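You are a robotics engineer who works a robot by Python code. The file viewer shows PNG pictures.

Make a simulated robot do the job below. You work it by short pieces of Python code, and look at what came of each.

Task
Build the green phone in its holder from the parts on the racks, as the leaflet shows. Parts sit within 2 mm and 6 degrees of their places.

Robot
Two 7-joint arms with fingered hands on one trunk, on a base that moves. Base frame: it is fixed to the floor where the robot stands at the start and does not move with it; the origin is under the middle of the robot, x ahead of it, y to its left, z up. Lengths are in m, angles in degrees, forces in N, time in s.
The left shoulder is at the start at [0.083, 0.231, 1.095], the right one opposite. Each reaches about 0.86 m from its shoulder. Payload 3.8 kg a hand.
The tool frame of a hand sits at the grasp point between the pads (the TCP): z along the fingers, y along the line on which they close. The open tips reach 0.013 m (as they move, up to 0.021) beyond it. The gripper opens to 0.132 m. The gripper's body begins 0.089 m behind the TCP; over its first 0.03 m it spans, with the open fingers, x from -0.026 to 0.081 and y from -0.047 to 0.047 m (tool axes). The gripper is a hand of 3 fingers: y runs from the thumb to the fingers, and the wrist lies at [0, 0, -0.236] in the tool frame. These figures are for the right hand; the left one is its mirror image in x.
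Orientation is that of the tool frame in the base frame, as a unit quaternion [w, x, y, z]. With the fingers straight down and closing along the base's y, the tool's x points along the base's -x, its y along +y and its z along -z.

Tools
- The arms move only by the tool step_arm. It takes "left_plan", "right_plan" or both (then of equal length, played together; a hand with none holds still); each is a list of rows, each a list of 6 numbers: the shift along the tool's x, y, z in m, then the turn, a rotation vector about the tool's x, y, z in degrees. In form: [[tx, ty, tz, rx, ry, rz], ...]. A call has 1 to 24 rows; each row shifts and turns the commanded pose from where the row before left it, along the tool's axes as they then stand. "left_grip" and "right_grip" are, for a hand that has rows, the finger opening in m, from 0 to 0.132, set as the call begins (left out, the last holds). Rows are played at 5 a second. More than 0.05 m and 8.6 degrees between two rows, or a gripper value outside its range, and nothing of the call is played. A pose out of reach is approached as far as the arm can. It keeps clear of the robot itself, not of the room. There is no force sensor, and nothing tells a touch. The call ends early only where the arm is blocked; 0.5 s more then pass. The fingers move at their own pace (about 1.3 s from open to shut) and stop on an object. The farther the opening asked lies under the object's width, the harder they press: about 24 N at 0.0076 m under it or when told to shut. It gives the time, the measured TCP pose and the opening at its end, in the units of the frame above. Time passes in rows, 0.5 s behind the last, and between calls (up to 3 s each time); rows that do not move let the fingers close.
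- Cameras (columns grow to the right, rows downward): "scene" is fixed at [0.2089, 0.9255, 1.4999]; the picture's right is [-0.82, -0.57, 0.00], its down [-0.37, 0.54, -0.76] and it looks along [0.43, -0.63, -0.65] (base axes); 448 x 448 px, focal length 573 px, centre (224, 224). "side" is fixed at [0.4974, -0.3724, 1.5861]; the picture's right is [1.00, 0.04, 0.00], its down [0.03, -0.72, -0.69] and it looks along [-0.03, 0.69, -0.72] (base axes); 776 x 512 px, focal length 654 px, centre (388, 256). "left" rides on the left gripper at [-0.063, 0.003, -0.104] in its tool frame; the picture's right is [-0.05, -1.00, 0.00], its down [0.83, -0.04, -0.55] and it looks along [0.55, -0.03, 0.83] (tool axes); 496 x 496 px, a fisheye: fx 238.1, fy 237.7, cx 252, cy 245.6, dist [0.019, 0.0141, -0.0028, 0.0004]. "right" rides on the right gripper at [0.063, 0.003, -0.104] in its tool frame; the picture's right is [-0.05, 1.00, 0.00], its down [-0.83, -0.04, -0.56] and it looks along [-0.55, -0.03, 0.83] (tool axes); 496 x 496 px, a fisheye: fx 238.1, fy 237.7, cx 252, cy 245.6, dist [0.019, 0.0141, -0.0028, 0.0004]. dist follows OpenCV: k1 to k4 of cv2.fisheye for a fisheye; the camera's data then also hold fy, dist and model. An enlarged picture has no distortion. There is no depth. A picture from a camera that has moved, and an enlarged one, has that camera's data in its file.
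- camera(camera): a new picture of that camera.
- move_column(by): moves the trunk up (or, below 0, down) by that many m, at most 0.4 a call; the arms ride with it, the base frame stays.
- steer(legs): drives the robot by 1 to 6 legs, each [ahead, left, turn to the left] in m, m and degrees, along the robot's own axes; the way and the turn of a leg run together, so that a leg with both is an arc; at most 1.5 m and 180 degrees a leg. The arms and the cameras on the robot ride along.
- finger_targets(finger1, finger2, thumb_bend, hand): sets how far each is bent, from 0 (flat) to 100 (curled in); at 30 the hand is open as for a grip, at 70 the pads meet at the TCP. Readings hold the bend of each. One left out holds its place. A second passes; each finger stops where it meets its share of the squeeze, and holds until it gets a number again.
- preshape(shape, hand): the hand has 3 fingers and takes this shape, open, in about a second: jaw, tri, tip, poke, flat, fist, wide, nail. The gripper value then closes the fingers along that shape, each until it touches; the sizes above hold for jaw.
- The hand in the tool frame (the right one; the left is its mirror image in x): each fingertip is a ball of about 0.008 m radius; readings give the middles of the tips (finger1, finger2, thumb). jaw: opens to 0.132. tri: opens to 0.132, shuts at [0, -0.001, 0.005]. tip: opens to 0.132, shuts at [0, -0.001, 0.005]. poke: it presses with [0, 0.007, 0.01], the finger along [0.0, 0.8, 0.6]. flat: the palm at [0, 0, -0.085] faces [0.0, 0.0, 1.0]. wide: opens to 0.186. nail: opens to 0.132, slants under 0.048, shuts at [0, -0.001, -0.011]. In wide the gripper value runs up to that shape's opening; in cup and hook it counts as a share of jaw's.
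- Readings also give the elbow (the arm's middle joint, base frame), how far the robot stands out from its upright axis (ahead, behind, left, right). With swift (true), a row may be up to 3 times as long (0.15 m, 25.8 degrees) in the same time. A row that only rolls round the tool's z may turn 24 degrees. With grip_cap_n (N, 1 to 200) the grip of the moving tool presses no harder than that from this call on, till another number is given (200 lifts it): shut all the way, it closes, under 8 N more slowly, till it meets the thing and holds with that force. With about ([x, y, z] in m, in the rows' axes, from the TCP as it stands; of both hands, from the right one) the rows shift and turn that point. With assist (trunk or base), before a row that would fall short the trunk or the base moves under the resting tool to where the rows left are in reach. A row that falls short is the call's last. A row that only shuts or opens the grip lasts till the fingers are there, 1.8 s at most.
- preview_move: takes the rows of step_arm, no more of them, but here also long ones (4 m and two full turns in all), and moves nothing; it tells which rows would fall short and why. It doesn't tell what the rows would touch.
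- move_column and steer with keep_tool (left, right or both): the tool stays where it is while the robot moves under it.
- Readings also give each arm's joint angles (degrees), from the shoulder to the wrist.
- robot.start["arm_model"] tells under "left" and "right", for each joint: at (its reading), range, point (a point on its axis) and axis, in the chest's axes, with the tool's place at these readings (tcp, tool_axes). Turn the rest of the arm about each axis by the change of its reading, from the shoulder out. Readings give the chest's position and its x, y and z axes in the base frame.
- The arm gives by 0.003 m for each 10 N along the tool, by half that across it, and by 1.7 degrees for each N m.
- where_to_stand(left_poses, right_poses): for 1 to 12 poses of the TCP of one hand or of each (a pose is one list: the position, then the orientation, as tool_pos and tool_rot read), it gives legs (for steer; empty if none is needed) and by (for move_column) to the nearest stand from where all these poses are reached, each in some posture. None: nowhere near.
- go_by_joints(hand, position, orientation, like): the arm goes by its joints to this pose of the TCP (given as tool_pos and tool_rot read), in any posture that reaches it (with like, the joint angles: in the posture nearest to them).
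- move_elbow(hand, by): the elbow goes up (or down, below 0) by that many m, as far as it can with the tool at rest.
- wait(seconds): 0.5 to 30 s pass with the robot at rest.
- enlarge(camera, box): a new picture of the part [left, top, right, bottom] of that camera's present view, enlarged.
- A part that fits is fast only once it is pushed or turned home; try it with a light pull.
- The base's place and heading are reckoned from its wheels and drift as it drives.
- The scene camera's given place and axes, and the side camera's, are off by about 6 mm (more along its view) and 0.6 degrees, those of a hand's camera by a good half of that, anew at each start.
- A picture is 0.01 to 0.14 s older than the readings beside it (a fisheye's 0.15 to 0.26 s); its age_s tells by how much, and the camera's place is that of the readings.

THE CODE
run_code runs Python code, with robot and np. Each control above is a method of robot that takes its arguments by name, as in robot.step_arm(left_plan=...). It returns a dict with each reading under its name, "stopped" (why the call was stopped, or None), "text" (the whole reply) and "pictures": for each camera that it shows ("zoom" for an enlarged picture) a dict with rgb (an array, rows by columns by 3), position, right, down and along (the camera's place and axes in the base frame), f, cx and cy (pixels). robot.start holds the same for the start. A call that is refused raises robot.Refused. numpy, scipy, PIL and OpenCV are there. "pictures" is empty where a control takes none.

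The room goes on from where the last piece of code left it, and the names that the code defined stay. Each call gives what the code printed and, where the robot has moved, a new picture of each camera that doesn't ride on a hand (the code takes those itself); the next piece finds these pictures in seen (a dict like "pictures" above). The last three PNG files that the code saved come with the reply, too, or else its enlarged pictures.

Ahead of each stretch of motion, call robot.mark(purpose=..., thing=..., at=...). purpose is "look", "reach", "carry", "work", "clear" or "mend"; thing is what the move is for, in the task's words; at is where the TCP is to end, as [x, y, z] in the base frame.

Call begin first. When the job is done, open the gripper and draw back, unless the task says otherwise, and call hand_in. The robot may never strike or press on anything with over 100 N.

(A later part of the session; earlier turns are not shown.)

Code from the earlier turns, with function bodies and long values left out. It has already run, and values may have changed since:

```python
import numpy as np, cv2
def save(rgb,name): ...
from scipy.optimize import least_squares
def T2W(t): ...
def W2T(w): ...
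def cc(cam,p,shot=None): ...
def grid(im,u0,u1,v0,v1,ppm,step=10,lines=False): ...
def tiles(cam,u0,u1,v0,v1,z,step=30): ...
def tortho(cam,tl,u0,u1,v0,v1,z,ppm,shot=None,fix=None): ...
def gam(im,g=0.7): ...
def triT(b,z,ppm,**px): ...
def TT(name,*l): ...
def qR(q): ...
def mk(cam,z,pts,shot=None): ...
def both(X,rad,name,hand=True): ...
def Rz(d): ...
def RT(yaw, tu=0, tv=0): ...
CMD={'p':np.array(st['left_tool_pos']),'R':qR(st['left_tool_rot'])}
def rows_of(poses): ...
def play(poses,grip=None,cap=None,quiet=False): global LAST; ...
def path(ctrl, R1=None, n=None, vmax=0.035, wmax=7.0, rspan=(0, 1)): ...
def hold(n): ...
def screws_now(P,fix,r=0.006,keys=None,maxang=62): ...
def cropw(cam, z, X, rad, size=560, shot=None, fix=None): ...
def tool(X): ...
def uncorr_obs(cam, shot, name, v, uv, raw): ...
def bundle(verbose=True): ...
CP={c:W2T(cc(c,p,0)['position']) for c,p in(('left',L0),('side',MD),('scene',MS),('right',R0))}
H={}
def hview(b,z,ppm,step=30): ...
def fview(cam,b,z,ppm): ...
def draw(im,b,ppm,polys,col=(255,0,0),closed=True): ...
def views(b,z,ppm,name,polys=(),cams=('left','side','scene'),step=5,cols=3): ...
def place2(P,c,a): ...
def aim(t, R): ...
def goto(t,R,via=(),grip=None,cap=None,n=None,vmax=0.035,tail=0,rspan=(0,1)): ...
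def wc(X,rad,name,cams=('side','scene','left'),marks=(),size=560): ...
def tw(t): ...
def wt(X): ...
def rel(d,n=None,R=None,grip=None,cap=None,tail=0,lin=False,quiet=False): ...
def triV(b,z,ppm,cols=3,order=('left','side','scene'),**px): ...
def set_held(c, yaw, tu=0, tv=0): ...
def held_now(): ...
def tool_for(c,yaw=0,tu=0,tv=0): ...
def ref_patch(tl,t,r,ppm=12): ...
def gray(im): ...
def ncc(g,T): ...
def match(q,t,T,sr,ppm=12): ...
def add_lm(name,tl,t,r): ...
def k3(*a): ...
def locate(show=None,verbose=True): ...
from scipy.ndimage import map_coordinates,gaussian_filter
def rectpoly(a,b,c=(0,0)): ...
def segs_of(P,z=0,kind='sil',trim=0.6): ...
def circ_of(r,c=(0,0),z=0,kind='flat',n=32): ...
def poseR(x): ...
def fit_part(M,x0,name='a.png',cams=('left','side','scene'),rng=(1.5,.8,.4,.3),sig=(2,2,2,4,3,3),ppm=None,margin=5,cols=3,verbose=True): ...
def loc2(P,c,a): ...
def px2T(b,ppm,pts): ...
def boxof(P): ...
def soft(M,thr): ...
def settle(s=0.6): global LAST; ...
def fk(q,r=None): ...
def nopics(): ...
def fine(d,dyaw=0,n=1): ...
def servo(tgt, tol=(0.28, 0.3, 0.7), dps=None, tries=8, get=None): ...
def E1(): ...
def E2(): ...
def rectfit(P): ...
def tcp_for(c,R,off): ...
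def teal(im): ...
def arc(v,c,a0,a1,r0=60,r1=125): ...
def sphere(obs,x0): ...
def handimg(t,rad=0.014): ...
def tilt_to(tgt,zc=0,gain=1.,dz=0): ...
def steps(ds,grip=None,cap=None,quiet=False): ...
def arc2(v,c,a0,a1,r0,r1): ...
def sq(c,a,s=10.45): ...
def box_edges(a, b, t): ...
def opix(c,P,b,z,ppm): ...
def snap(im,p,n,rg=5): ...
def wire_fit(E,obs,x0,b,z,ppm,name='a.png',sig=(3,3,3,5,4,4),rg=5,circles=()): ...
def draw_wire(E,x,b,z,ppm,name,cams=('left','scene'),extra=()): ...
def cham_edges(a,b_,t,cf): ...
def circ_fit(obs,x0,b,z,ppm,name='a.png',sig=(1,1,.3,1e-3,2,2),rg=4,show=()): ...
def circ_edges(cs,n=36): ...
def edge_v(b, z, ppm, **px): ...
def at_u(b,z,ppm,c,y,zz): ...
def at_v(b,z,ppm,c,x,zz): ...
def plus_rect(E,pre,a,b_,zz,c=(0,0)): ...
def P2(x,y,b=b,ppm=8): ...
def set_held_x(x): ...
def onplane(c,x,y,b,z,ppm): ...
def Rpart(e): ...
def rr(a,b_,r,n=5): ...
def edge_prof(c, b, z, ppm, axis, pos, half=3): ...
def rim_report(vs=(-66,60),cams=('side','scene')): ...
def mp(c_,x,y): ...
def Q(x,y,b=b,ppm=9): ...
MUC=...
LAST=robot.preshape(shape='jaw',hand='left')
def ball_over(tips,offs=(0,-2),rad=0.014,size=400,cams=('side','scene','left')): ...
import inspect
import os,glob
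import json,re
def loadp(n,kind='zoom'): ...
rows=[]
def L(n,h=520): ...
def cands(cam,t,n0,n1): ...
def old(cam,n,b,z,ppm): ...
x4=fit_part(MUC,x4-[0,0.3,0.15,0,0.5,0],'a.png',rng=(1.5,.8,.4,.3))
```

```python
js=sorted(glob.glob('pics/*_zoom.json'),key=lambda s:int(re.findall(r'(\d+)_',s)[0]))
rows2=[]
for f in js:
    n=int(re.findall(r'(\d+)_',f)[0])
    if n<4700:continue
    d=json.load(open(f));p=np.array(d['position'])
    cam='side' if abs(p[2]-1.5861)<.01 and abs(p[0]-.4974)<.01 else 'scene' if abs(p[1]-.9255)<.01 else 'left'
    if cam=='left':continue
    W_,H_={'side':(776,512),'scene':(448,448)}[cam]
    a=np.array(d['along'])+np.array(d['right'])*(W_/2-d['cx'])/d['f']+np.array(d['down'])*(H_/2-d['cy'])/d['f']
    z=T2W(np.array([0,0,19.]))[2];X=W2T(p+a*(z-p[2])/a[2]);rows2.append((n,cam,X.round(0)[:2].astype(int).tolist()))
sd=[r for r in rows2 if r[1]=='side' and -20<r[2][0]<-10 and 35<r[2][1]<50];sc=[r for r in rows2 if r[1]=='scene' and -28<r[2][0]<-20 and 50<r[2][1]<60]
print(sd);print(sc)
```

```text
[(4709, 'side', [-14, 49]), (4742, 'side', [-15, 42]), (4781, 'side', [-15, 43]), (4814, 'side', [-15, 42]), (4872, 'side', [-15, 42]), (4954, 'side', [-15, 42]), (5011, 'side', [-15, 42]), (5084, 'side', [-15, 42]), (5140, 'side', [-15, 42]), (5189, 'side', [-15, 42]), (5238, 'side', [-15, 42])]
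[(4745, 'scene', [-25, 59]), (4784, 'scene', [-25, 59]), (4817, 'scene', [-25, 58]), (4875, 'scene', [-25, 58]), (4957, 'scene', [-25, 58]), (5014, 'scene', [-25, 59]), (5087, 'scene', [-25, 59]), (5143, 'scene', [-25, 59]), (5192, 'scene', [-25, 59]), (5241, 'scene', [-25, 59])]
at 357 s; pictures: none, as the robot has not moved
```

```python
def patch_old(cam,n,b,z,ppm=20):
    t=np.array([(b[0]+b[1])/2,(b[2]+b[3])/2,z]);im=tortho(cam,[(t,loadp(n))],*b,z,ppm);return gaussian_filter(im.astype(np.float32).mean(2),2)
def reg(a,b_,ppm=20):
    Wm=np.eye(2,3,dtype=np.float32)
    r=cv2.matchTemplate(b_,a[25:-25,25:-25],cv2.TM_CCOEFF_NORMED);j,i=np.unravel_index(r.argmax(),r.shape)
    j=min(max(j,1),r.shape[0]-2);i=min(max(i,1),r.shape[1]-2)
    dx=(r[j,i+1]-r[j,i-1])/2/(2*r[j,i]-r[j,i+1]-r[j,i-1]);dy=(r[j+1,i]-r[j-1,i])/2/(2*r[j,i]-r[j+1,i]-r[j-1,i])
    return np.array([-(j+dy-25)/ppm,-(i+dx-25)/ppm]),r.max()
sdn=[r[0] for r in sd[1:]];scn=[r[0] for r in sc]
REG={'big':((-33,-19,65,78),19.6),'small':((-33,-21,52,64),19.4),'batt':((-27,-15,-2,12),17.1),'yel':((-31,-22,13,20.5),17.1)}
ref=1
for k,(b,z) in REG.items():
    A0=patch_old('side',sdn[ref],b,z);B0=patch_old('scene',scn[ref],b,z);print(k)
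    for ns,nc in zip(sdn,scn):
        ds,q1=reg(A0,patch_old('side',ns,b,z));dc,q2=reg(B0,patch_old('scene',nc,b,z))
        X=np.array([(b[0]+b[1])/2,(b[2]+b[3])/2,z]);ks=(X[:2]-CP['side'][:2])/(CP['side'][2]-z);kc=(X[:2]-CP['scene'][:2])/(CP['scene'][2]-z)
        sol=np.linalg.lstsq(np.array([[1,0,ks[0]],[0,1,ks[1]],[1,0,kc[0]],[0,1,kc[1]]]),np.r_[ds,dc],rcond=None)[0]
        print('  ',ns,sol.round(2),round(q1,2),round(q2,2))
```

```text
big
   4742 [-0.07  0.52  0.34] 0.97 0.97
   4781 [-0.  0. -0.] 1.0 1.0
   4814 [ 0.12 -0.11 -0.05] 0.99 0.98
   4872 [ 0.09 -0.13 -0.07] 0.98 0.98
   4954 [-0.04 -0.19 -0.07] 0.96 0.97
   5011 [ 0.04 -0.27 -0.14] 0.97 0.98
   5084 [-0.   -0.24 -0.07] 0.96 0.97
   5140 [-0.   -0.24 -0.07] 0.96 0.97
   5189 [-0.08 -0.27 -0.09] 0.97 0.98
   5238 [ 0.02 -0.27 -0.09] 0.96 0.98
small
   4742 [-0.07  0.53  0.29] 0.98 0.97
   4781 [ 0. -0. -0.] 1.0 1.0
   4814 [ 0.11 -0.12 -0.06] 0.99 0.98
   4872 [ 0.08 -0.14 -0.07] 0.98 0.97
   4954 [-0.04 -0.18 -0.04] 0.96 0.98
   5011 [ 0.04 -0.26 -0.12] 0.96 0.98
   5084 [-0.01 -0.22 -0.04] 0.96 0.98
   5140 [-0.01 -0.22 -0.04] 0.96 0.98
   5189 [-0.07 -0.27 -0.08] 0.97 0.97
   5238 [ 0.02 -0.26 -0.09] 0.98 0.98
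batt
   4742 [-0.09 -0.05  0.01] 0.95 0.92
   4781 [-0.  0.  0.] 1.0 1.0
   4814 [ 0.1  -0.04 -0.03] 0.92 0.97
   4872 [ 0.09 -0.05 -0.03] 0.93 0.96
   4954 [-0.01 -0.07 -0.04] 0.92 0.89
   5011 [ 0.06 -0.06 -0.01] 0.98 0.87
   5084 [ 0.02 -0.04  0.03] 0.93 0.96
   5140 [ 0.02 -0.04  0.03] 0.93 0.96
   5189 [-0.04 -0.06  0.01] 0.97 0.88
   5238 [ 0.06 -0.07  0.02] 0.97 0.88
yel
   4742 [-0.08 -0.06  0.02] 0.99 0.99
   4781 [ 0.  0. -0.] 1.0 1.0
   4814 [ 0.11 -0.03 -0.03] 0.99 0.99
   4872 [ 0.08 -0.06 -0.04] 0.99 0.99
   4954 [ 0.01 -0.09 -0.04] 0.99 0.99
   5011 [ 0.04 -0.05 -0.02] 0.99 0.98
   5084 [ 0.03 -0.01  0.02] 0.99 0.99
   5140 [ 0.03 -0.01  0.02] 0.99 0.99
   5189 [-0.04 -0.06  0.02] 0.99 0.99
   5238 [ 0.05 -0.05 -0.  ] 0.99 0.99
at 357 s; pictures: none, as the robot has not moved
```

```python
steps([[0,-0.8,0],[0,-0.8,0],[0,-0.8,0],[0,-0.8,0]])
settle(0.6);locate()
x4=fit_part(MUC,x4-[0,0.3,0.15,0,0.5,0],'a.png',rng=(1.5,.8,.4,.3))
print(LAST['left_fingertips']);rim_report(vs=(60,))
```

```text
t 358.0 n 4 cmdT [ 0.6 39.7 31.1] err [-0.6  4.4  2.3] [ 1.03 -0.04  0.31] w 0.0519 stopped None
t 358.6 read-cmd [1.  0.6 2.8] w 0.0467
loc 4/4 B+- M+- M-- bc1 rms 0.3 ex [-1.8 -0.8  1.4] [-0.03 -0.14  0.02] TCP [ 0.44 41.55 31.23] -cmd [-0.15  1.84  0.11] [ 0.51 -0.09  0.12]
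fit [ 0.15 49.82 18.96  0.09  0.07 -0.03] ['left 142/184', 'side 98/107', 'scene 59/83']
[[-0.0122, 0.03, 0.005], [0.0122, 0.0276, 0.0057], [0.0, -0.0338, 0.0044]]
v 60 side -u [(-31.73, 5), (-34.58, 11), (-34.88, 11), (-36.52, 13), (-36.98, 14), (-37.27, 5), (-37.67, 6)] +u [(37.27, 6), (36.92, 19), (35.12, 14), (34.77, 8)]
v 60 scene -u [(-31.73, 13), (-34.58, 13), (-35.12, 10), (-36.58, 11), (-38.88, 3)] +u [(36.88, 7), (36.52, 3), (35.58, 2), (35.12, 11), (34.73, 8), (33.42, 2)]
side -v [(-79.12, 3), (-79.47, 12), (-79.78, 4), (-80.22, 3), (-81.97, 5)] +v [(82.53, 2), (81.83, 1)]
scene -v [(-79.03, 17), (-79.67, 12), (-81.62, 15)] +v [(81.03, 4), (79.17, 9), (78.72, 12)]
at 359 s; pictures: scene, side, a.png
```

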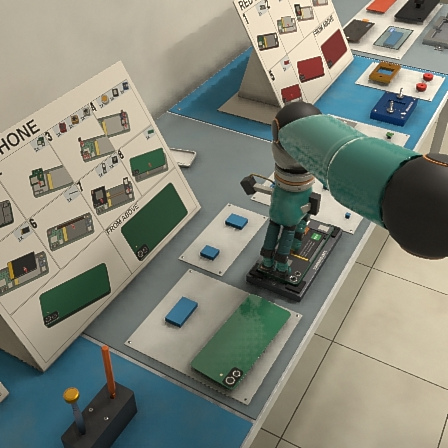

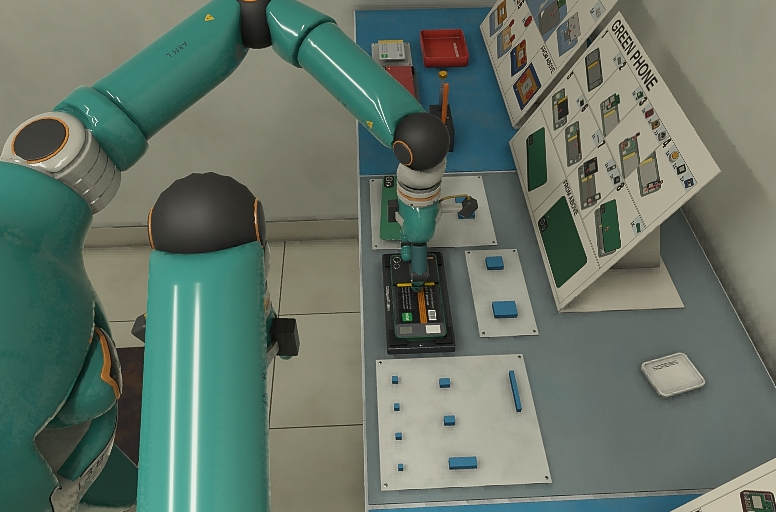

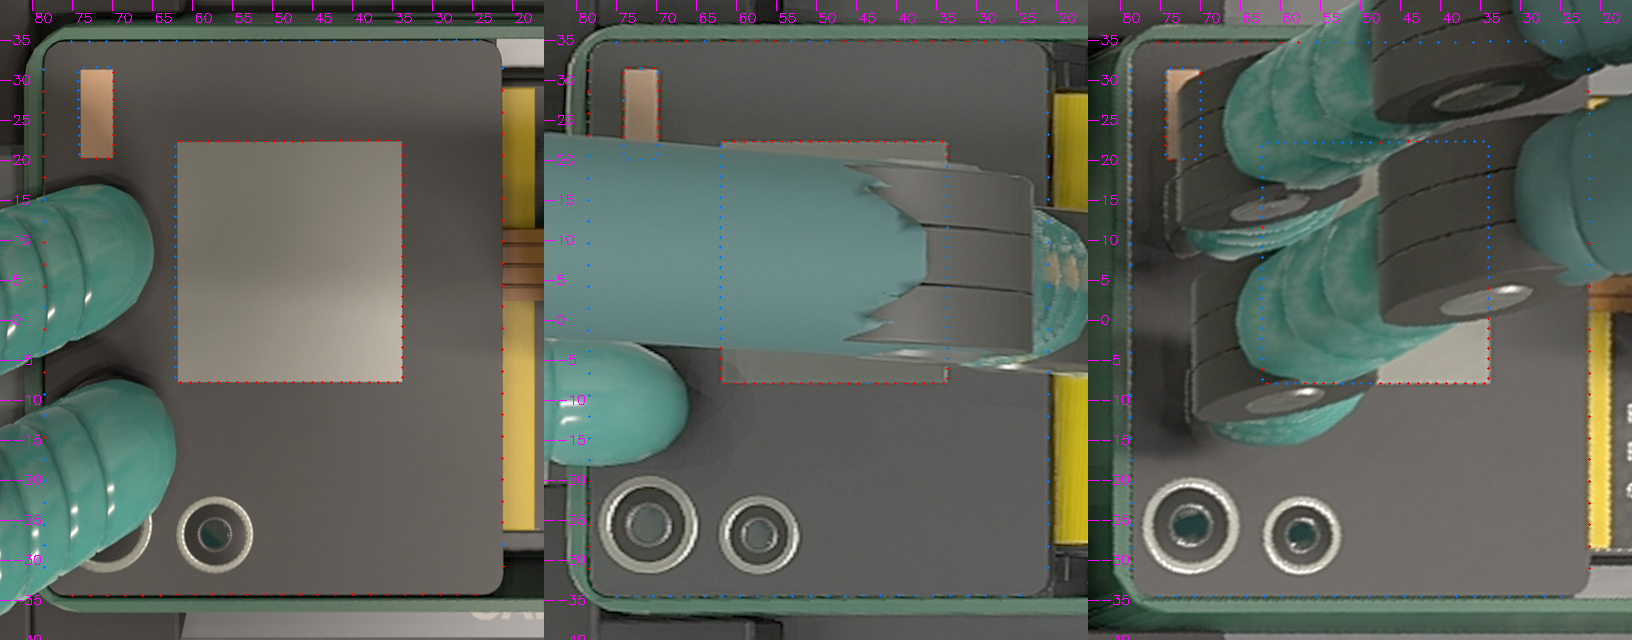

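```python
robot.mark(purpose='work',thing='black upper cover',at=[float(v) for v in T2W(np.array([0.4,41.5,30.5]))])
steps([[0,0.3,-1.2],[0,0.2,-1.2],[0,0,-0.9]])
settle(0.6);locate()
x4=fit_part(MUC,x4,'a.png',rng=(1.5,.8,.4,.3))
print(LAST['left_fingertips'])
```

```text
t 359.7 n 3 cmdT [ 0.6 40.2 27.8] err [1.4 0.6 6.4] [ 0.34 -0.07  0.08] w 0.0492 stopped None
t 360.3 read-cmd [1.4 0.2 6.3] w 0.0491
loc 4/4 B+- M+- M-- bc1 rms 0.2 ex [-0.5 -0.2  2.5] [-0.   -0.05  0.09] TCP [ 0.48 40.09 31.65] -cmd [-0.11 -0.12  3.83] [ 0.37 -0.13  0.08]
fit [ 0.16 49.97 19.01  0.04  0.16  0.12] ['left 161/185', 'side 89/106', 'scene 67/82']
[[-0.0129, 0.0318, 0.0053], [0.0117, 0.0319, 0.0053], [0.0, -0.0338, 0.0044]]
at 360 s; pictures: scene, side, a.png
```

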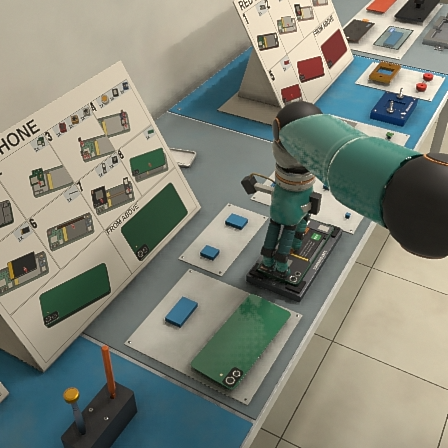

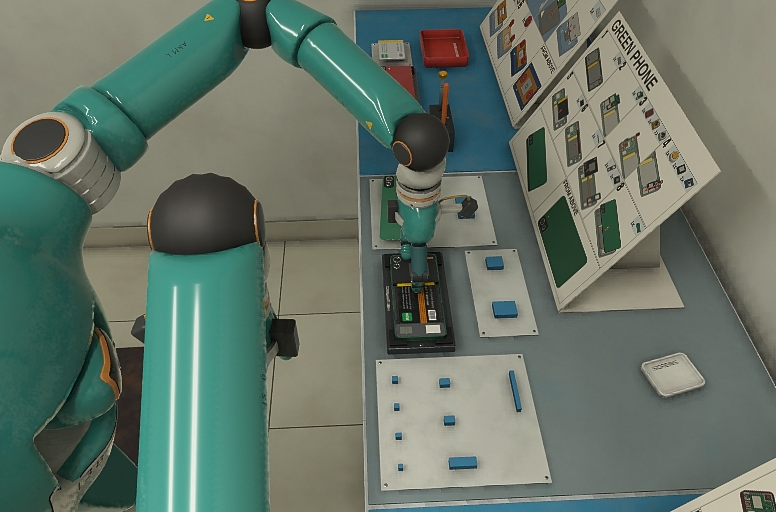

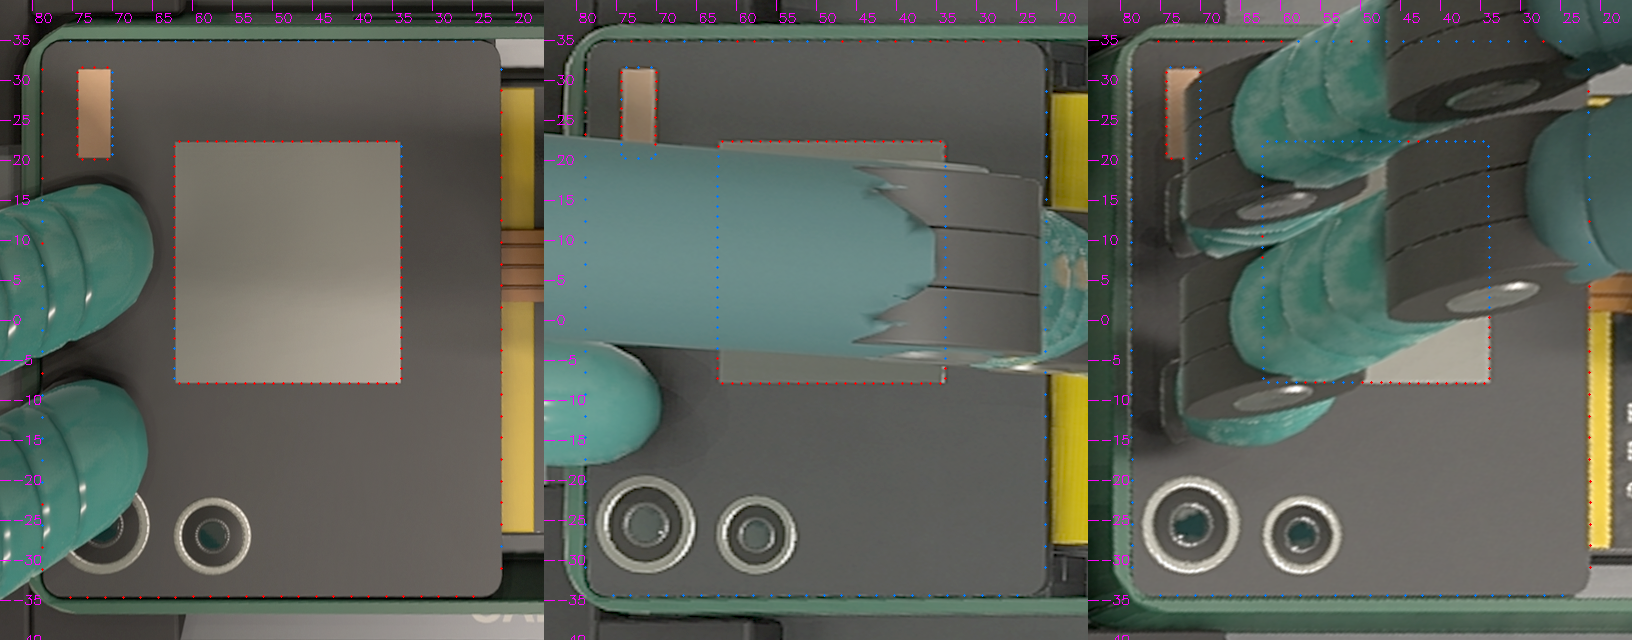

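```python
b=(-58,42,118,298)
A=[grid(fview(c,b,9.15,8),*b,8,10) for c in('side','scene')]
save(np.vstack(A),'a.png')
P=robot.camera(camera='scene')['pictures']['scene']
z1_=robot.enlarge(camera='scene',box=[110,130,200,220])['pictures']['zoom']
z2_=robot.enlarge(camera='scene',box=[70,160,150,240])['pictures']['zoom']
z3_=robot.enlarge(camera='scene',box=[110,175,205,270])['pictures']['zoom']
save(np.hstack([cv2.resize(z['rgb'],(620,620),interpolation=cv2.INTER_CUBIC) for z in(z2_,z1_,z3_)]),'b.png')
```

```text
at 360 s; pictures: a.png, b.png
```

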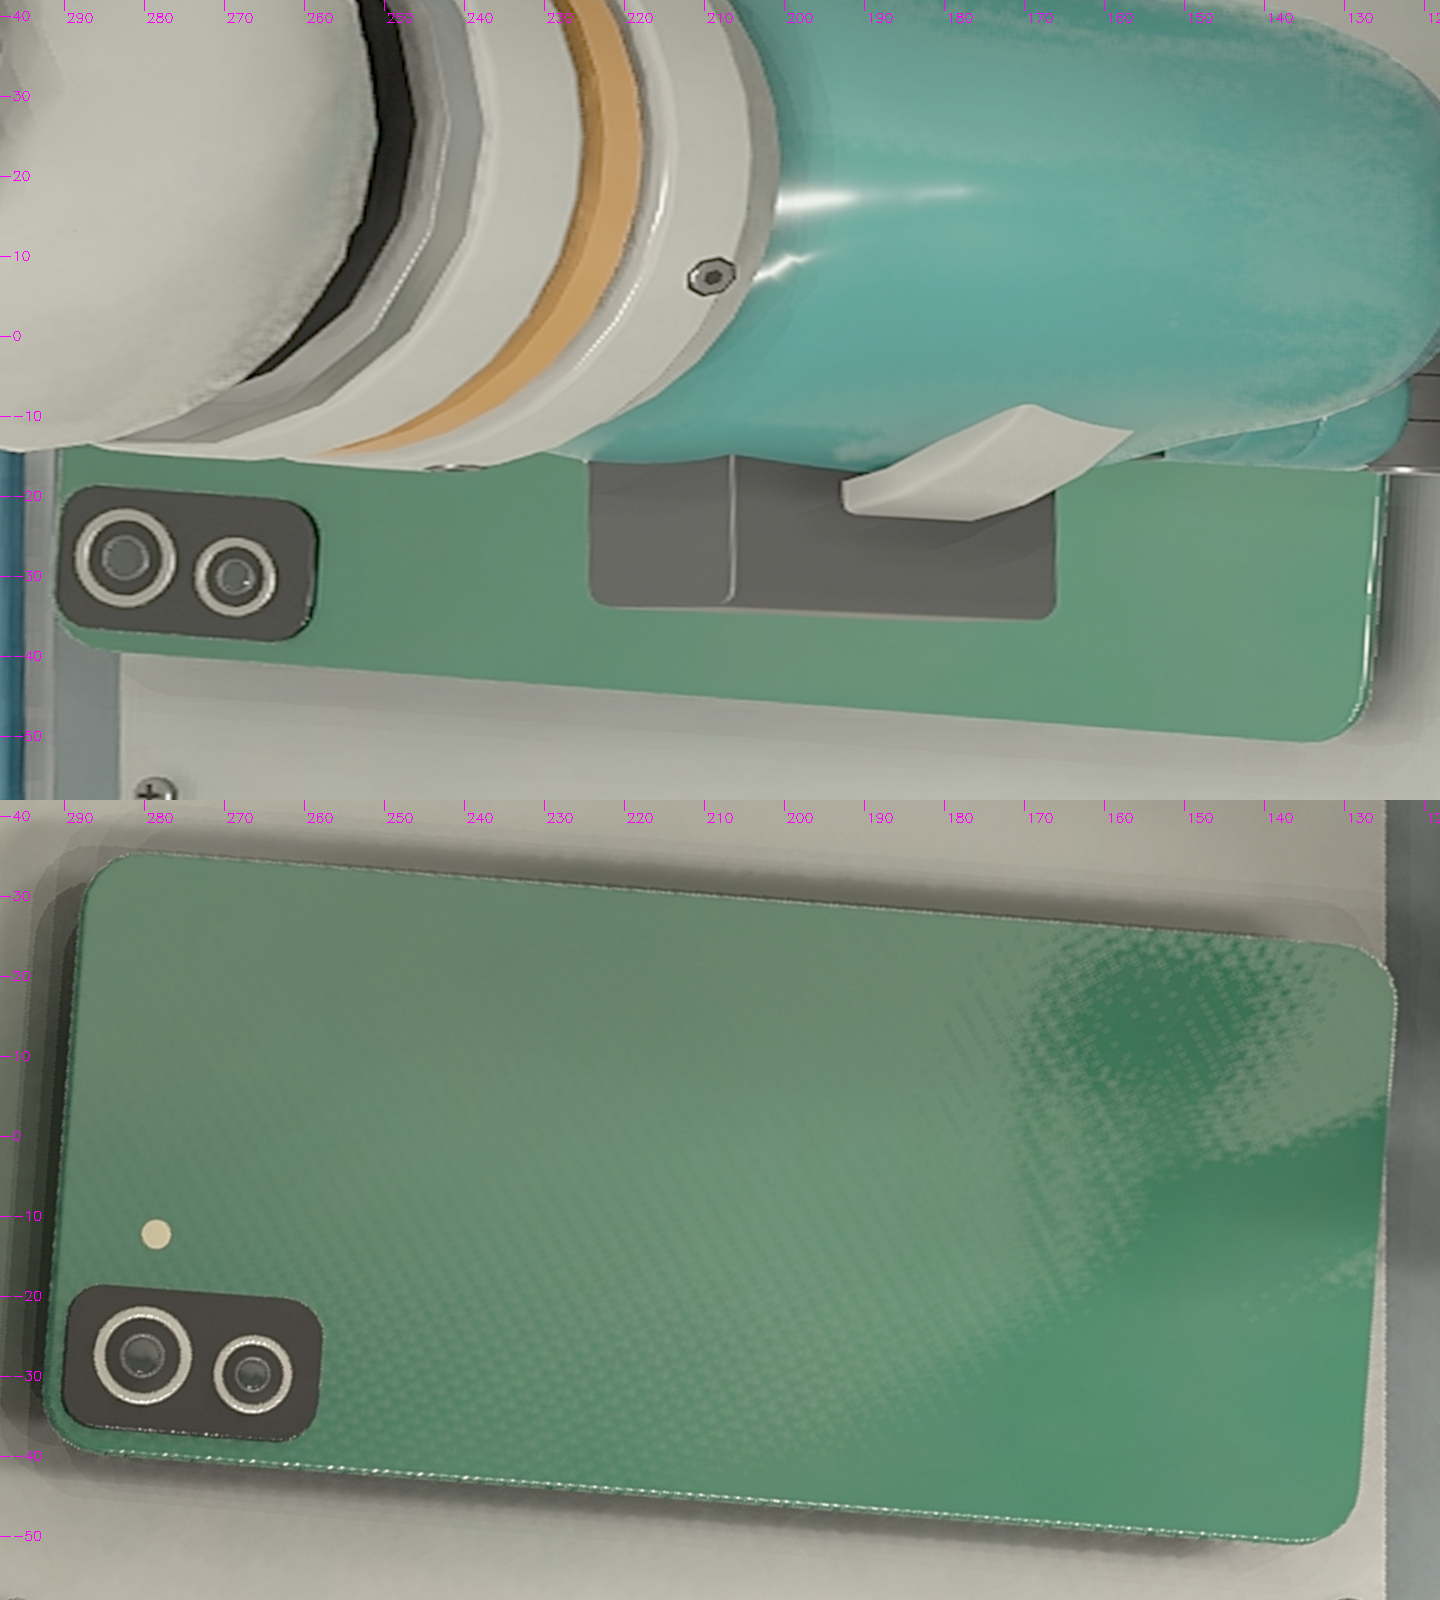

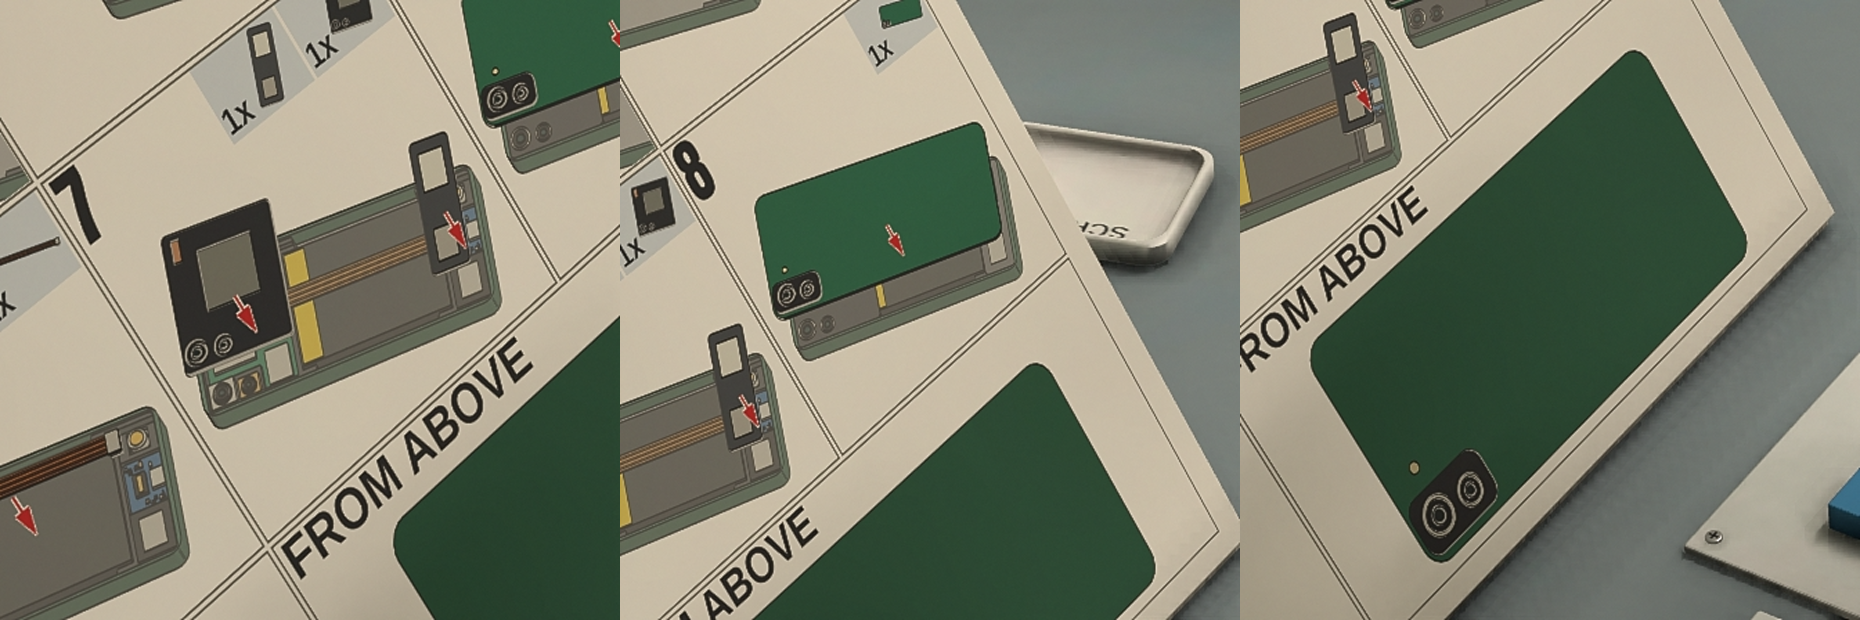

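```python
for t in([-8,207,9],[-30,280,9],[20,280,9],[-40,130,9],[20,130,9]):print(t,cands('side',t,0,4600))
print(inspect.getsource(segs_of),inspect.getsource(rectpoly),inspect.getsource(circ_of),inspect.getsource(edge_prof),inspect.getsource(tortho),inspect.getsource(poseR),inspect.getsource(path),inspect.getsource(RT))
```

```text
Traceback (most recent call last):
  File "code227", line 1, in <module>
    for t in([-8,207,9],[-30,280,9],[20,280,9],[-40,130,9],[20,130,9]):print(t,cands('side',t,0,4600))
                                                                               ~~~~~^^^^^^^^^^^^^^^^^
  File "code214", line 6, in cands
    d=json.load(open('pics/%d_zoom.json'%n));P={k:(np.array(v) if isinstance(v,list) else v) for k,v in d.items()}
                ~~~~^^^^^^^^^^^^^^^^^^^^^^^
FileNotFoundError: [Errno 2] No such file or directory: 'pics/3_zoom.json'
at 360 s; pictures: none, as the robot has not moved
```

```python
fs=glob.glob('pics/*');print(len(fs),sorted(set(int(re.findall(r'(\d+)_',f)[0]) for f in fs if re.findall(r'(\d+)_',f)))[:10])
rows=[r for r in rows if os.path.exists('pics/%d_zoom.json'%r[0])]
for t in([-8,207,9],[-30,280,9],[20,280,9],[-40,130,9],[20,130,9]):print(t,cands('side',t,0,4600))
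```

```text
10390 [0, 1, 2, 3, 4, 5, 6, 7, 8, 9]
[-8, 207, 9] [3239, 3240, 3254, 3255, 3264, 3265, 3274, 3275, 3327, 3354, 3393, 3426, 3427]
[-30, 280, 9] []
[20, 280, 9] [3240, 3255, 3265, 3275, 3298, 3327, 3354, 3393, 3426, 3427]
[-40, 130, 9] [374, 375, 412, 413, 424, 425, 461, 462, 498, 499, 504, 540, 541, 579, 580, 586, 591, 708, 709, 1037, 1038, 1076, 1077, 1115, 1116, 1154, 1155, 1186, 1201, 1202, 1299, 1303, 1366, 1399, 1460, 1468, 1502, 1534, 1565, 1596, 1630, 1664, 1704, 1735, 1775, 1812, 1848, 1854, 1890, 1927, 1964, 2001, 2039, 2050, 2129, 2155, 2160, 2165, 2170, 2175, 2197, 2218, 2223, 2228, 2233, 2256, 2261, 2285, 2309, 2333, 2357, 2380, 2403, 2408, 2498, 2502, 2525, 2549, 2555, 2560, 2581, 2584, 2609, 2612, 2640, 2665, 2670, 2677, 2703, 2729, 4015, 4017, 4025]
[20, 130, 9] [374, 375, 412, 413, 424, 425, 461, 462, 498, 499, 504, 540, 541, 579, 580, 586, 591, 708, 709, 1037, 1038, 1076, 1077, 1115, 1116, 1154, 1155, 1186, 1201, 1202, 1299, 1303, 1366, 1399, 1460, 1468, 1502, 1534, 1565, 1596, 1630, 1664, 1704, 1735, 1775, 1812, 1848, 1854, 1890, 1927, 1964, 2001, 2039, 2050, 2129, 2155, 2160, 2165, 2170, 2175, 2197, 2218, 2223, 2228, 2233, 2256, 2261, 2285, 2309, 2333, 2357, 2380, 2403, 2408, 2498, 2502, 2525, 2549, 2555, 2560, 2581, 2584, 2609, 2612, 2640, 2665, 2670, 2677, 2703, 2729, 3239, 3254, 3264, 3274, 3298, 3327, 3354, 3393, 3426, 4015, 4017, 4025]
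at 360 s; pictures: none, as the robot has not moved
```

```python
b=(-58,42,118,298);ppm=12;z=9.15
Iside=gam(tortho('side',[(None,loadp(n)) for n in(3239,3240,374,375)],*b,z,ppm),.55);Iscene=fview('scene',b,z,ppm)
c0=np.array([-7.7,207.5]);a0=np.radians(-4.3)
def toT(q,c=c0,a=a0): q=np.asarray(q,float);return c+q@np.array([[np.cos(a),np.sin(a)],[-np.sin(a),np.cos(a)]])
def samp(I,q): return np.stack([map_coordinates(I[...,k].astype(np.float32),[(b[1]-q[...,0])*ppm-.5,(b[3]-q[...,1])*ppm-.5],order=1) for k in range(3)],-1)
from scipy.signal import find_peaks
def eprof(I,side,pos,half=8):
    s=np.arange(-3,3,.04);t=np.arange(-half,half,.2)+pos
    S,T_=np.meshgrid(s,t,indexing='ij')
    q={'+u':(37+S,T_),'-u':(-37-S,T_),'+v':(T_,81.5+S),'-v':(T_,-81.5-S)}[side];base=37 if 'u' in side else 81.5
    pr=samp(I,toT(np.stack(q,-1))).mean(1);g=np.linalg.norm(np.gradient(gaussian_filter(pr,(1.5,0)),axis=0),axis=1);k,_=find_peaks(g,height=g.max()*.25)
    return [(round(base+s[j],2),round(float(g[j]),1)) for j in k]
for nm,I in(('side',Iside),('scene',Iscene)):
    for sd_,ps in(('+u',(-60,0,60)),('-u',(-60,0,45)),('+v',(-5,18)),('-v',(-18,18))):
        print(nm,sd_,[(p,eprof(I,sd_,p)) for p in ps])
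save(np.vstack([cv2.resize(grid(I,*b,ppm,10),None,fx=.7,fy=.7,interpolation=cv2.INTER_AREA) for I in(Iside,Iscene)]),'a.png')
```

```text
side +u [(-60, [(np.float64(34.12), 0.1), (np.float64(34.24), 0.1), (np.float64(35.12), 0.1), (np.float64(35.48), 0.2), (np.float64(36.28), 0.2), (np.float64(37.32), 0.1), (np.float64(37.76), 0.1), (np.float64(38.56), 0.1), (np.float64(39.2), 0.1), (np.float64(39.64), 0.2)]), (0, [(np.float64(34.08), 0.1), (np.float64(34.52), 0.0), (np.float64(34.72), 0.0), (np.float64(34.88), 0.0), (np.float64(35.16), 0.1), (np.float64(35.56), 0.0), (np.float64(35.76), 0.0), (np.float64(36.0), 0.0), (np.float64(36.2), 0.0), (np.float64(36.4), 0.0), (np.float64(36.6), 0.0), (np.float64(37.08), 0.1), (np.float64(37.48), 0.1), (np.float64(37.72), 0.0), (np.float64(37.96), 0.0), (np.float64(38.2), 0.0), (np.float64(38.4), 0.0), (np.float64(38.84), 0.0), (np.float64(39.32), 0.0), (np.float64(39.68), 0.0), (np.float64(39.88), 0.0)]), (60, [(np.float64(34.12), 0.1), (np.float64(34.32), 0.1), (np.float64(34.56), 0.0), (np.float64(34.84), 0.1), (np.float64(35.12), 0.1), (np.float64(35.56), 0.1), (np.float64(35.8), 0.0), (np.float64(35.96), 0.0), (np.float64(36.08), 0.0), (np.float64(36.28), 0.0), (np.float64(36.68), 0.1), (np.float64(37.12), 0.0), (np.float64(37.28), 0.0), (np.float64(37.72), 0.0), (np.float64(38.2), 0.1), (np.float64(38.52), 0.1), (np.float64(38.84), 0.0), (np.float64(39.04), 0.0), (np.float64(39.44), 0.1), (np.float64(39.64), 0.0), (np.float64(39.88), 0.0)])]
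side -u [(-60, [(np.float64(37.6), 9.9)]), (0, []), (45, [])]
side +v [(-5, [(np.float64(78.9), 0.0), (np.float64(79.46), 0.0), (np.float64(79.82), 0.0), (np.float64(80.3), 0.0), (np.float64(80.54), 0.0), (np.float64(81.38), 0.1), (np.float64(82.02), 0.1), (np.float64(82.26), 0.1), (np.float64(82.46), 0.1), (np.float64(83.26), 0.0), (np.float64(83.7), 0.1), (np.float64(84.06), 0.0), (np.float64(84.22), 0.0)]), (18, [(np.float64(79.38), 0.9), (np.float64(79.66), 0.9), (np.float64(80.9), 0.4), (np.float64(81.82), 0.4), (np.float64(82.18), 0.5), (np.float64(82.74), 0.6), (np.float64(82.86), 0.6), (np.float64(83.54), 0.4), (np.float64(84.18), 0.4)])]
side -v [(-18, [(np.float64(82.14), 12.7), (np.float64(82.7), 18.0), (np.float64(83.14), 9.2), (np.float64(83.66), 10.4)]), (18, [(np.float64(79.62), 0.7), (np.float64(81.1), 1.3), (np.float64(81.74), 1.0), (np.float64(82.46), 1.6)])]
scene +u [(-60, [(np.float64(37.16), 2.5), (np.float64(37.56), 6.8), (np.float64(37.92), 4.7)]), (0, [(np.float64(37.28), 6.7), (np.float64(37.64), 14.1), (np.float64(38.0), 6.1)]), (60, [(np.float64(37.4), 4.9), (np.float64(37.72), 6.8), (np.float64(38.04), 4.3)])]
scene -u [(-60, [(np.float64(37.2), 13.2), (np.float64(37.56), 14.1), (np.float64(37.88), 5.6)]), (0, [(np.float64(37.12), 16.4), (np.float64(37.44), 15.6), (np.float64(38.04), 6.3)]), (45, [(np.float64(37.12), 13.7), (np.float64(37.44), 13.5), (np.float64(38.0), 5.9)])]
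scene +v [(-5, [(np.float64(82.3), 5.9), (np.float64(82.78), 3.8), (np.float64(83.18), 11.2)]), (18, [(np.float64(82.3), 6.7), (np.float64(82.78), 4.6), (np.float64(83.14), 10.4)])]
scene -v [(-18, [(np.float64(81.94), 12.6)]), (18, [(np.float64(81.78), 7.0), (np.float64(82.22), 6.9)])]
at 360 s; pictures: a.png
```

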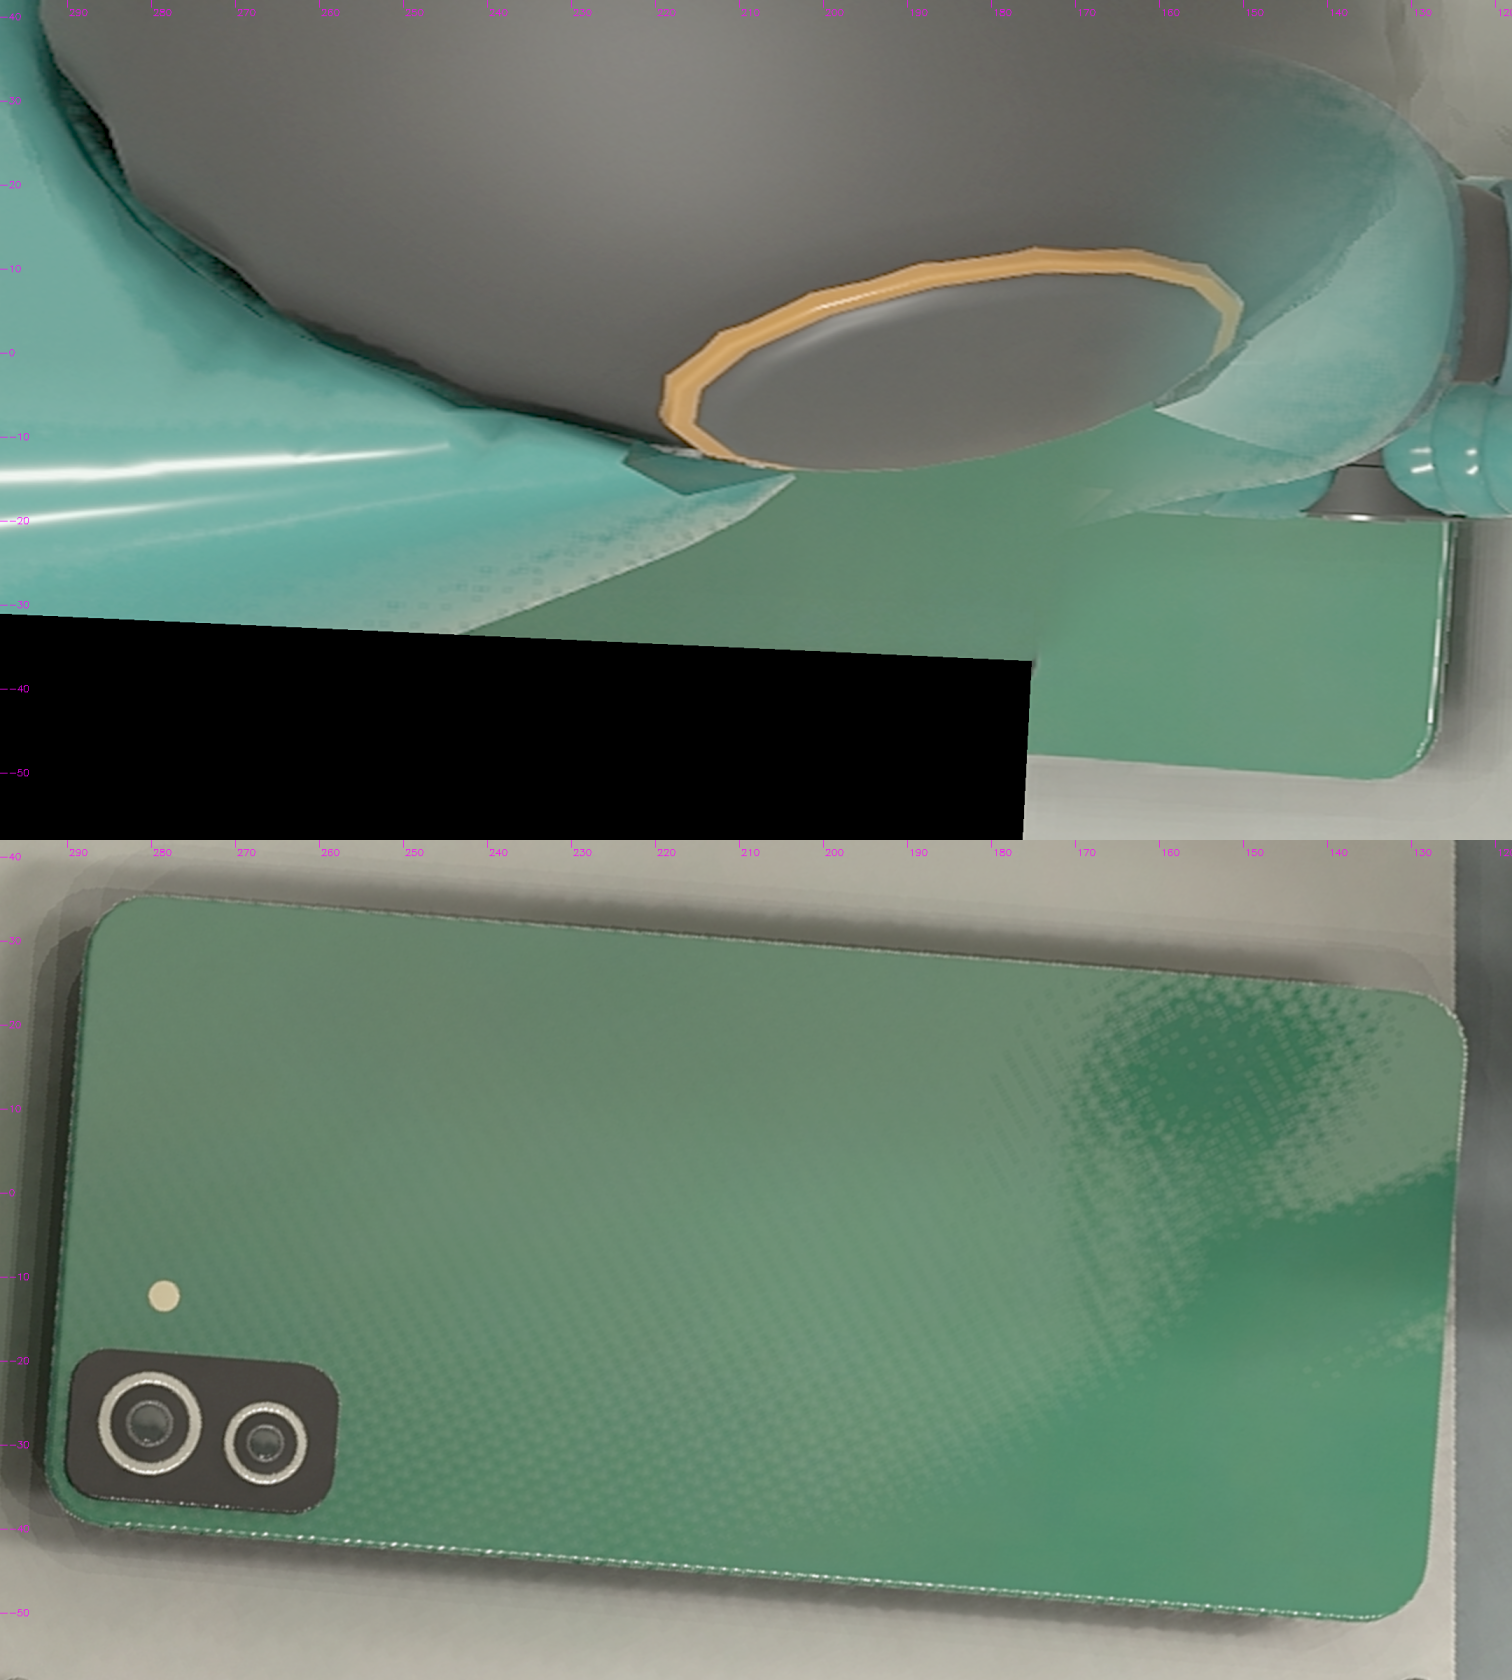

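```python
def toL(p): d=np.asarray(p,float)-c0;return d@np.array([[np.cos(a0),-np.sin(a0)],[np.sin(a0),np.cos(a0)]])
# lens rings, flash in the cover's frame
def circfit(I,c,r,rng=0.6):
    a=np.arange(48)*2*np.pi/48;n=np.stack([np.cos(a),np.sin(a)],1);c=np.array(c,float)
    for _ in range(3):
        s=np.arange(-rng,rng,.03);pr=samp(I,c+n[:,None]*(r+s)[None,:,None]).mean(2);g=np.abs(np.gradient(gaussian_filter(pr,(0,2)),axis=1));q=c+n*(r+s[g.argmax(1)])[:,None]
        x=least_squares(lambda x:np.linalg.norm(q-x[:2],axis=1)-x[2],np.r_[c,r],loss='cauchy',f_scale=.1).x;c,r=x[:2],x[2]
    return c,r
Iside2=fview('side',b,z,ppm)
def tri(qs,qc,z):
    X=(qs+qc)/2;ks=(X-CP['side'][:2])/(CP['side'][2]-z);kc=(X-CP['scene'][:2])/(CP['scene'][2]-z)
    s=np.linalg.lstsq(np.array([[1,0,ks[0]],[0,1,ks[1]],[1,0,kc[0]],[0,1,kc[1]]]),np.r_[qs,qc],rcond=None)[0];return np.r_[s[:2],z+s[2]]
RINGS=[]
for cs,cc_,r in(((-27.8,282.3),(-27.3,280.2),6.1),((-30.1,268.6),(-29.8,266.4),4.9)):
    qs,r1=circfit(Iside2,cs,r);qc,r2=circfit(Iscene,cc_,r);X=tri(qs,qc,z);print(X.round(2),toL(X[:2]).round(2),r1.round(2),r2.round(2));RINGS.append((toL(X[:2]),X[2],(r1+r2)/2))
qf,rf=circfit(Iscene,(-12.2,278.5),1.85);print(qf,toL(qf),rf)
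for sd_,ps in(('-u',(-60,0,45)),('+v',(-14,)),('-v',(-22,))):print('side',sd_,[(p,[(float(a),g) for a,g in eprof(Iside2,sd_,p,3)]) for p in ps])
# preview
CM0=dict(CMD);Rg=RT(90-4.3)
ps=[(T2W(np.array([0.6,40,60.])),CMD['R']),(T2W(np.array([-7.7,207.5,45.])),Rg),(T2W(np.array([-7.7,207.5,14.])),Rg),(T2W(np.array([-7.7,207.5,50.])),Rg),(T2W(np.array([0,0,50.])),RT(90)),(T2W(np.array([0,0,25.])),RT(90))]
print(robot.preview_move(left_plan=rows_of(ps))['text'][:900])
```

```text
[-27.81 280.88  10.37] [-25.56  71.66] 6.17 6.09
[-30.18 267.15  10.39] [-26.89  57.79] 4.96 4.88
[-12.2878 278.4507] [-9.8947 70.407 ] 1.8231389398115767
side -u [(-60, [(37.56, 9.1)]), (0, [(37.44, 7.3)]), (45, [(37.36, 6.9)])]
side +v [(-14, [(81.82, 3.6), (82.34, 4.2), (82.82, 6.0)])]
side -v [(-22, [(82.1, 16.6), (82.66, 19.6), (83.06, 5.8), (83.74, 8.4)])]
every row is in reach
left fingertips at the last pose, as now bent (base frame): [[0.479, 0.278, 0.846], [0.481, 0.254, 0.846], [0.546, 0.272, 0.847]]
at 360 s; pictures: scene, side, 5371_zoom.png, 5372_zoom.png, 5373_zoom.png
```

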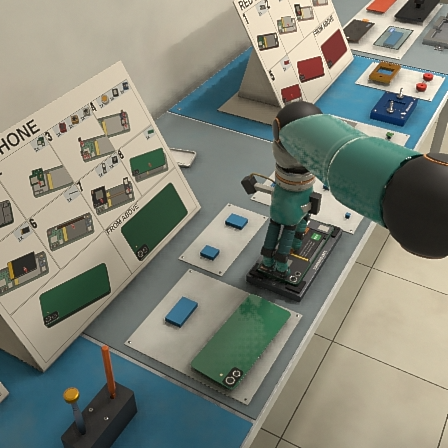

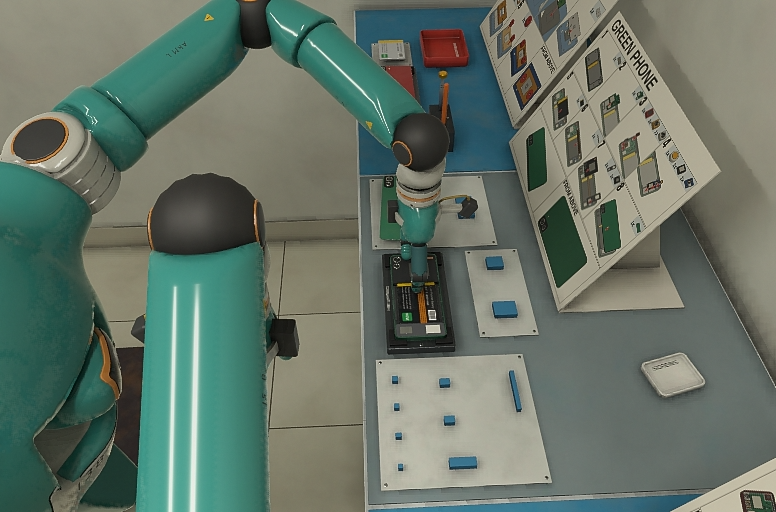

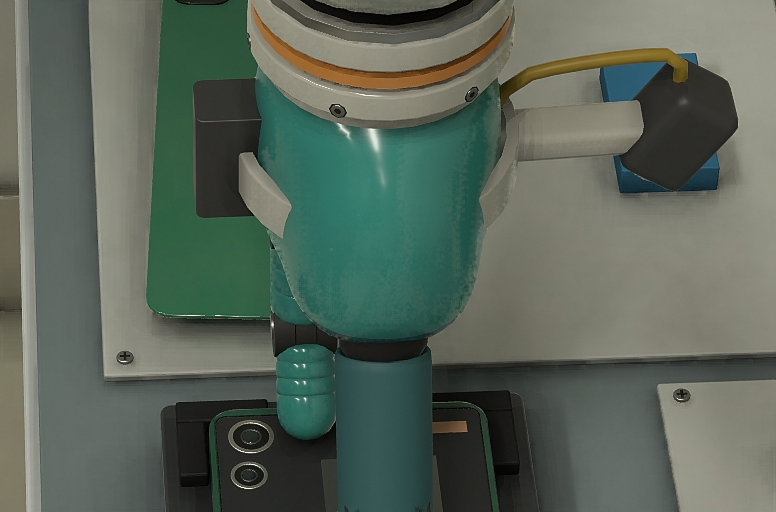

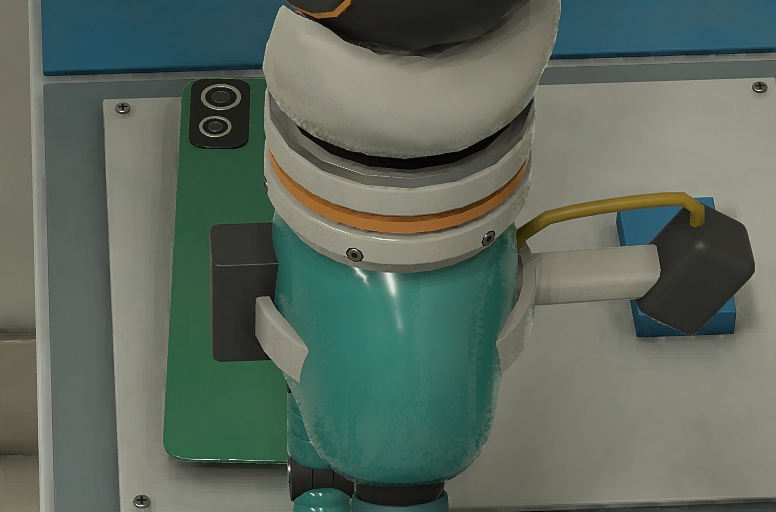

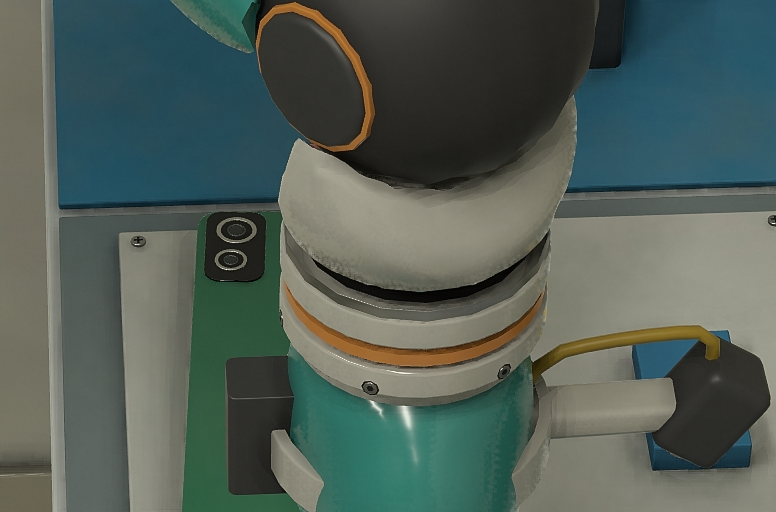

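```python
MBC=np.vstack([segs_of(rectpoly(75.1,164.75),0,'sil',8),circ_of(6.13,(-25.79,71.25),1.23),circ_of(4.92,(-27.09,57.37),1.23),circ_of(1.83,(-10.1,70.0),0,n=12)])
xbc=np.array([-7.57,207.86,9.15,-4.4,0,0]);Rg=RT(90-4.4)
tg=np.array([-7.57,207.86+0.8,12.5])
robot.mark(purpose='clear',thing='black upper cover',at=[float(v) for v in T2W(np.array([0.4,41,40.]))])
steps([[0,0,4],[0,0.5,8]],quiet=True)
robot.mark(purpose='reach',thing='green back cover',at=[float(v) for v in T2W(tg)])
H['dp']=np.array([-0.5,0.3,-1.8]);H['dr']=np.array([0.1,-0.05,0.15])
goto(tg+[0,0,9],Rg,via=[[0,55,62],[-5,170,75],tg+[0,0,45]],grip=0.094,n=19,rspan=(0,0.86))
settle(0.7);locate()
xbc=fit_part(MBC,xbc,'a.png',cols=1,ppm=7)
print(LAST['left_fingertips'])
```

```text
t 365.5 n 19 cmdT [ -7.1 208.4  23.3] err [-0.5 -0.7  0.2] [ 0.1  -0.2   0.01] w 0.0922 stopped None
t 366.2 read-cmd [-0.7 -0.6  0.6] w 0.0922
loc 7/7 B+- B++ B-- M+- H+ bc0 bc1 rms 0.3 ex [-1.3 -1.3  1.5] [ 0.06 -0.02 -0.03] TCP [ -9.03 208.62  21.24] -cmd [-1.96  0.26 -2.06] [ 0.17 -0.21 -0.04]
fit [ -7.57 207.86   8.96  -4.4    0.05   0.32] ['left 132/168', 'side 108/141', 'scene 100/100']
[[-0.0119, 0.0545, 0.0044], [0.0118, 0.0553, 0.0061], [-0.0009, -0.0555, 0.0043]]
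at 366 s; pictures: scene, side
```

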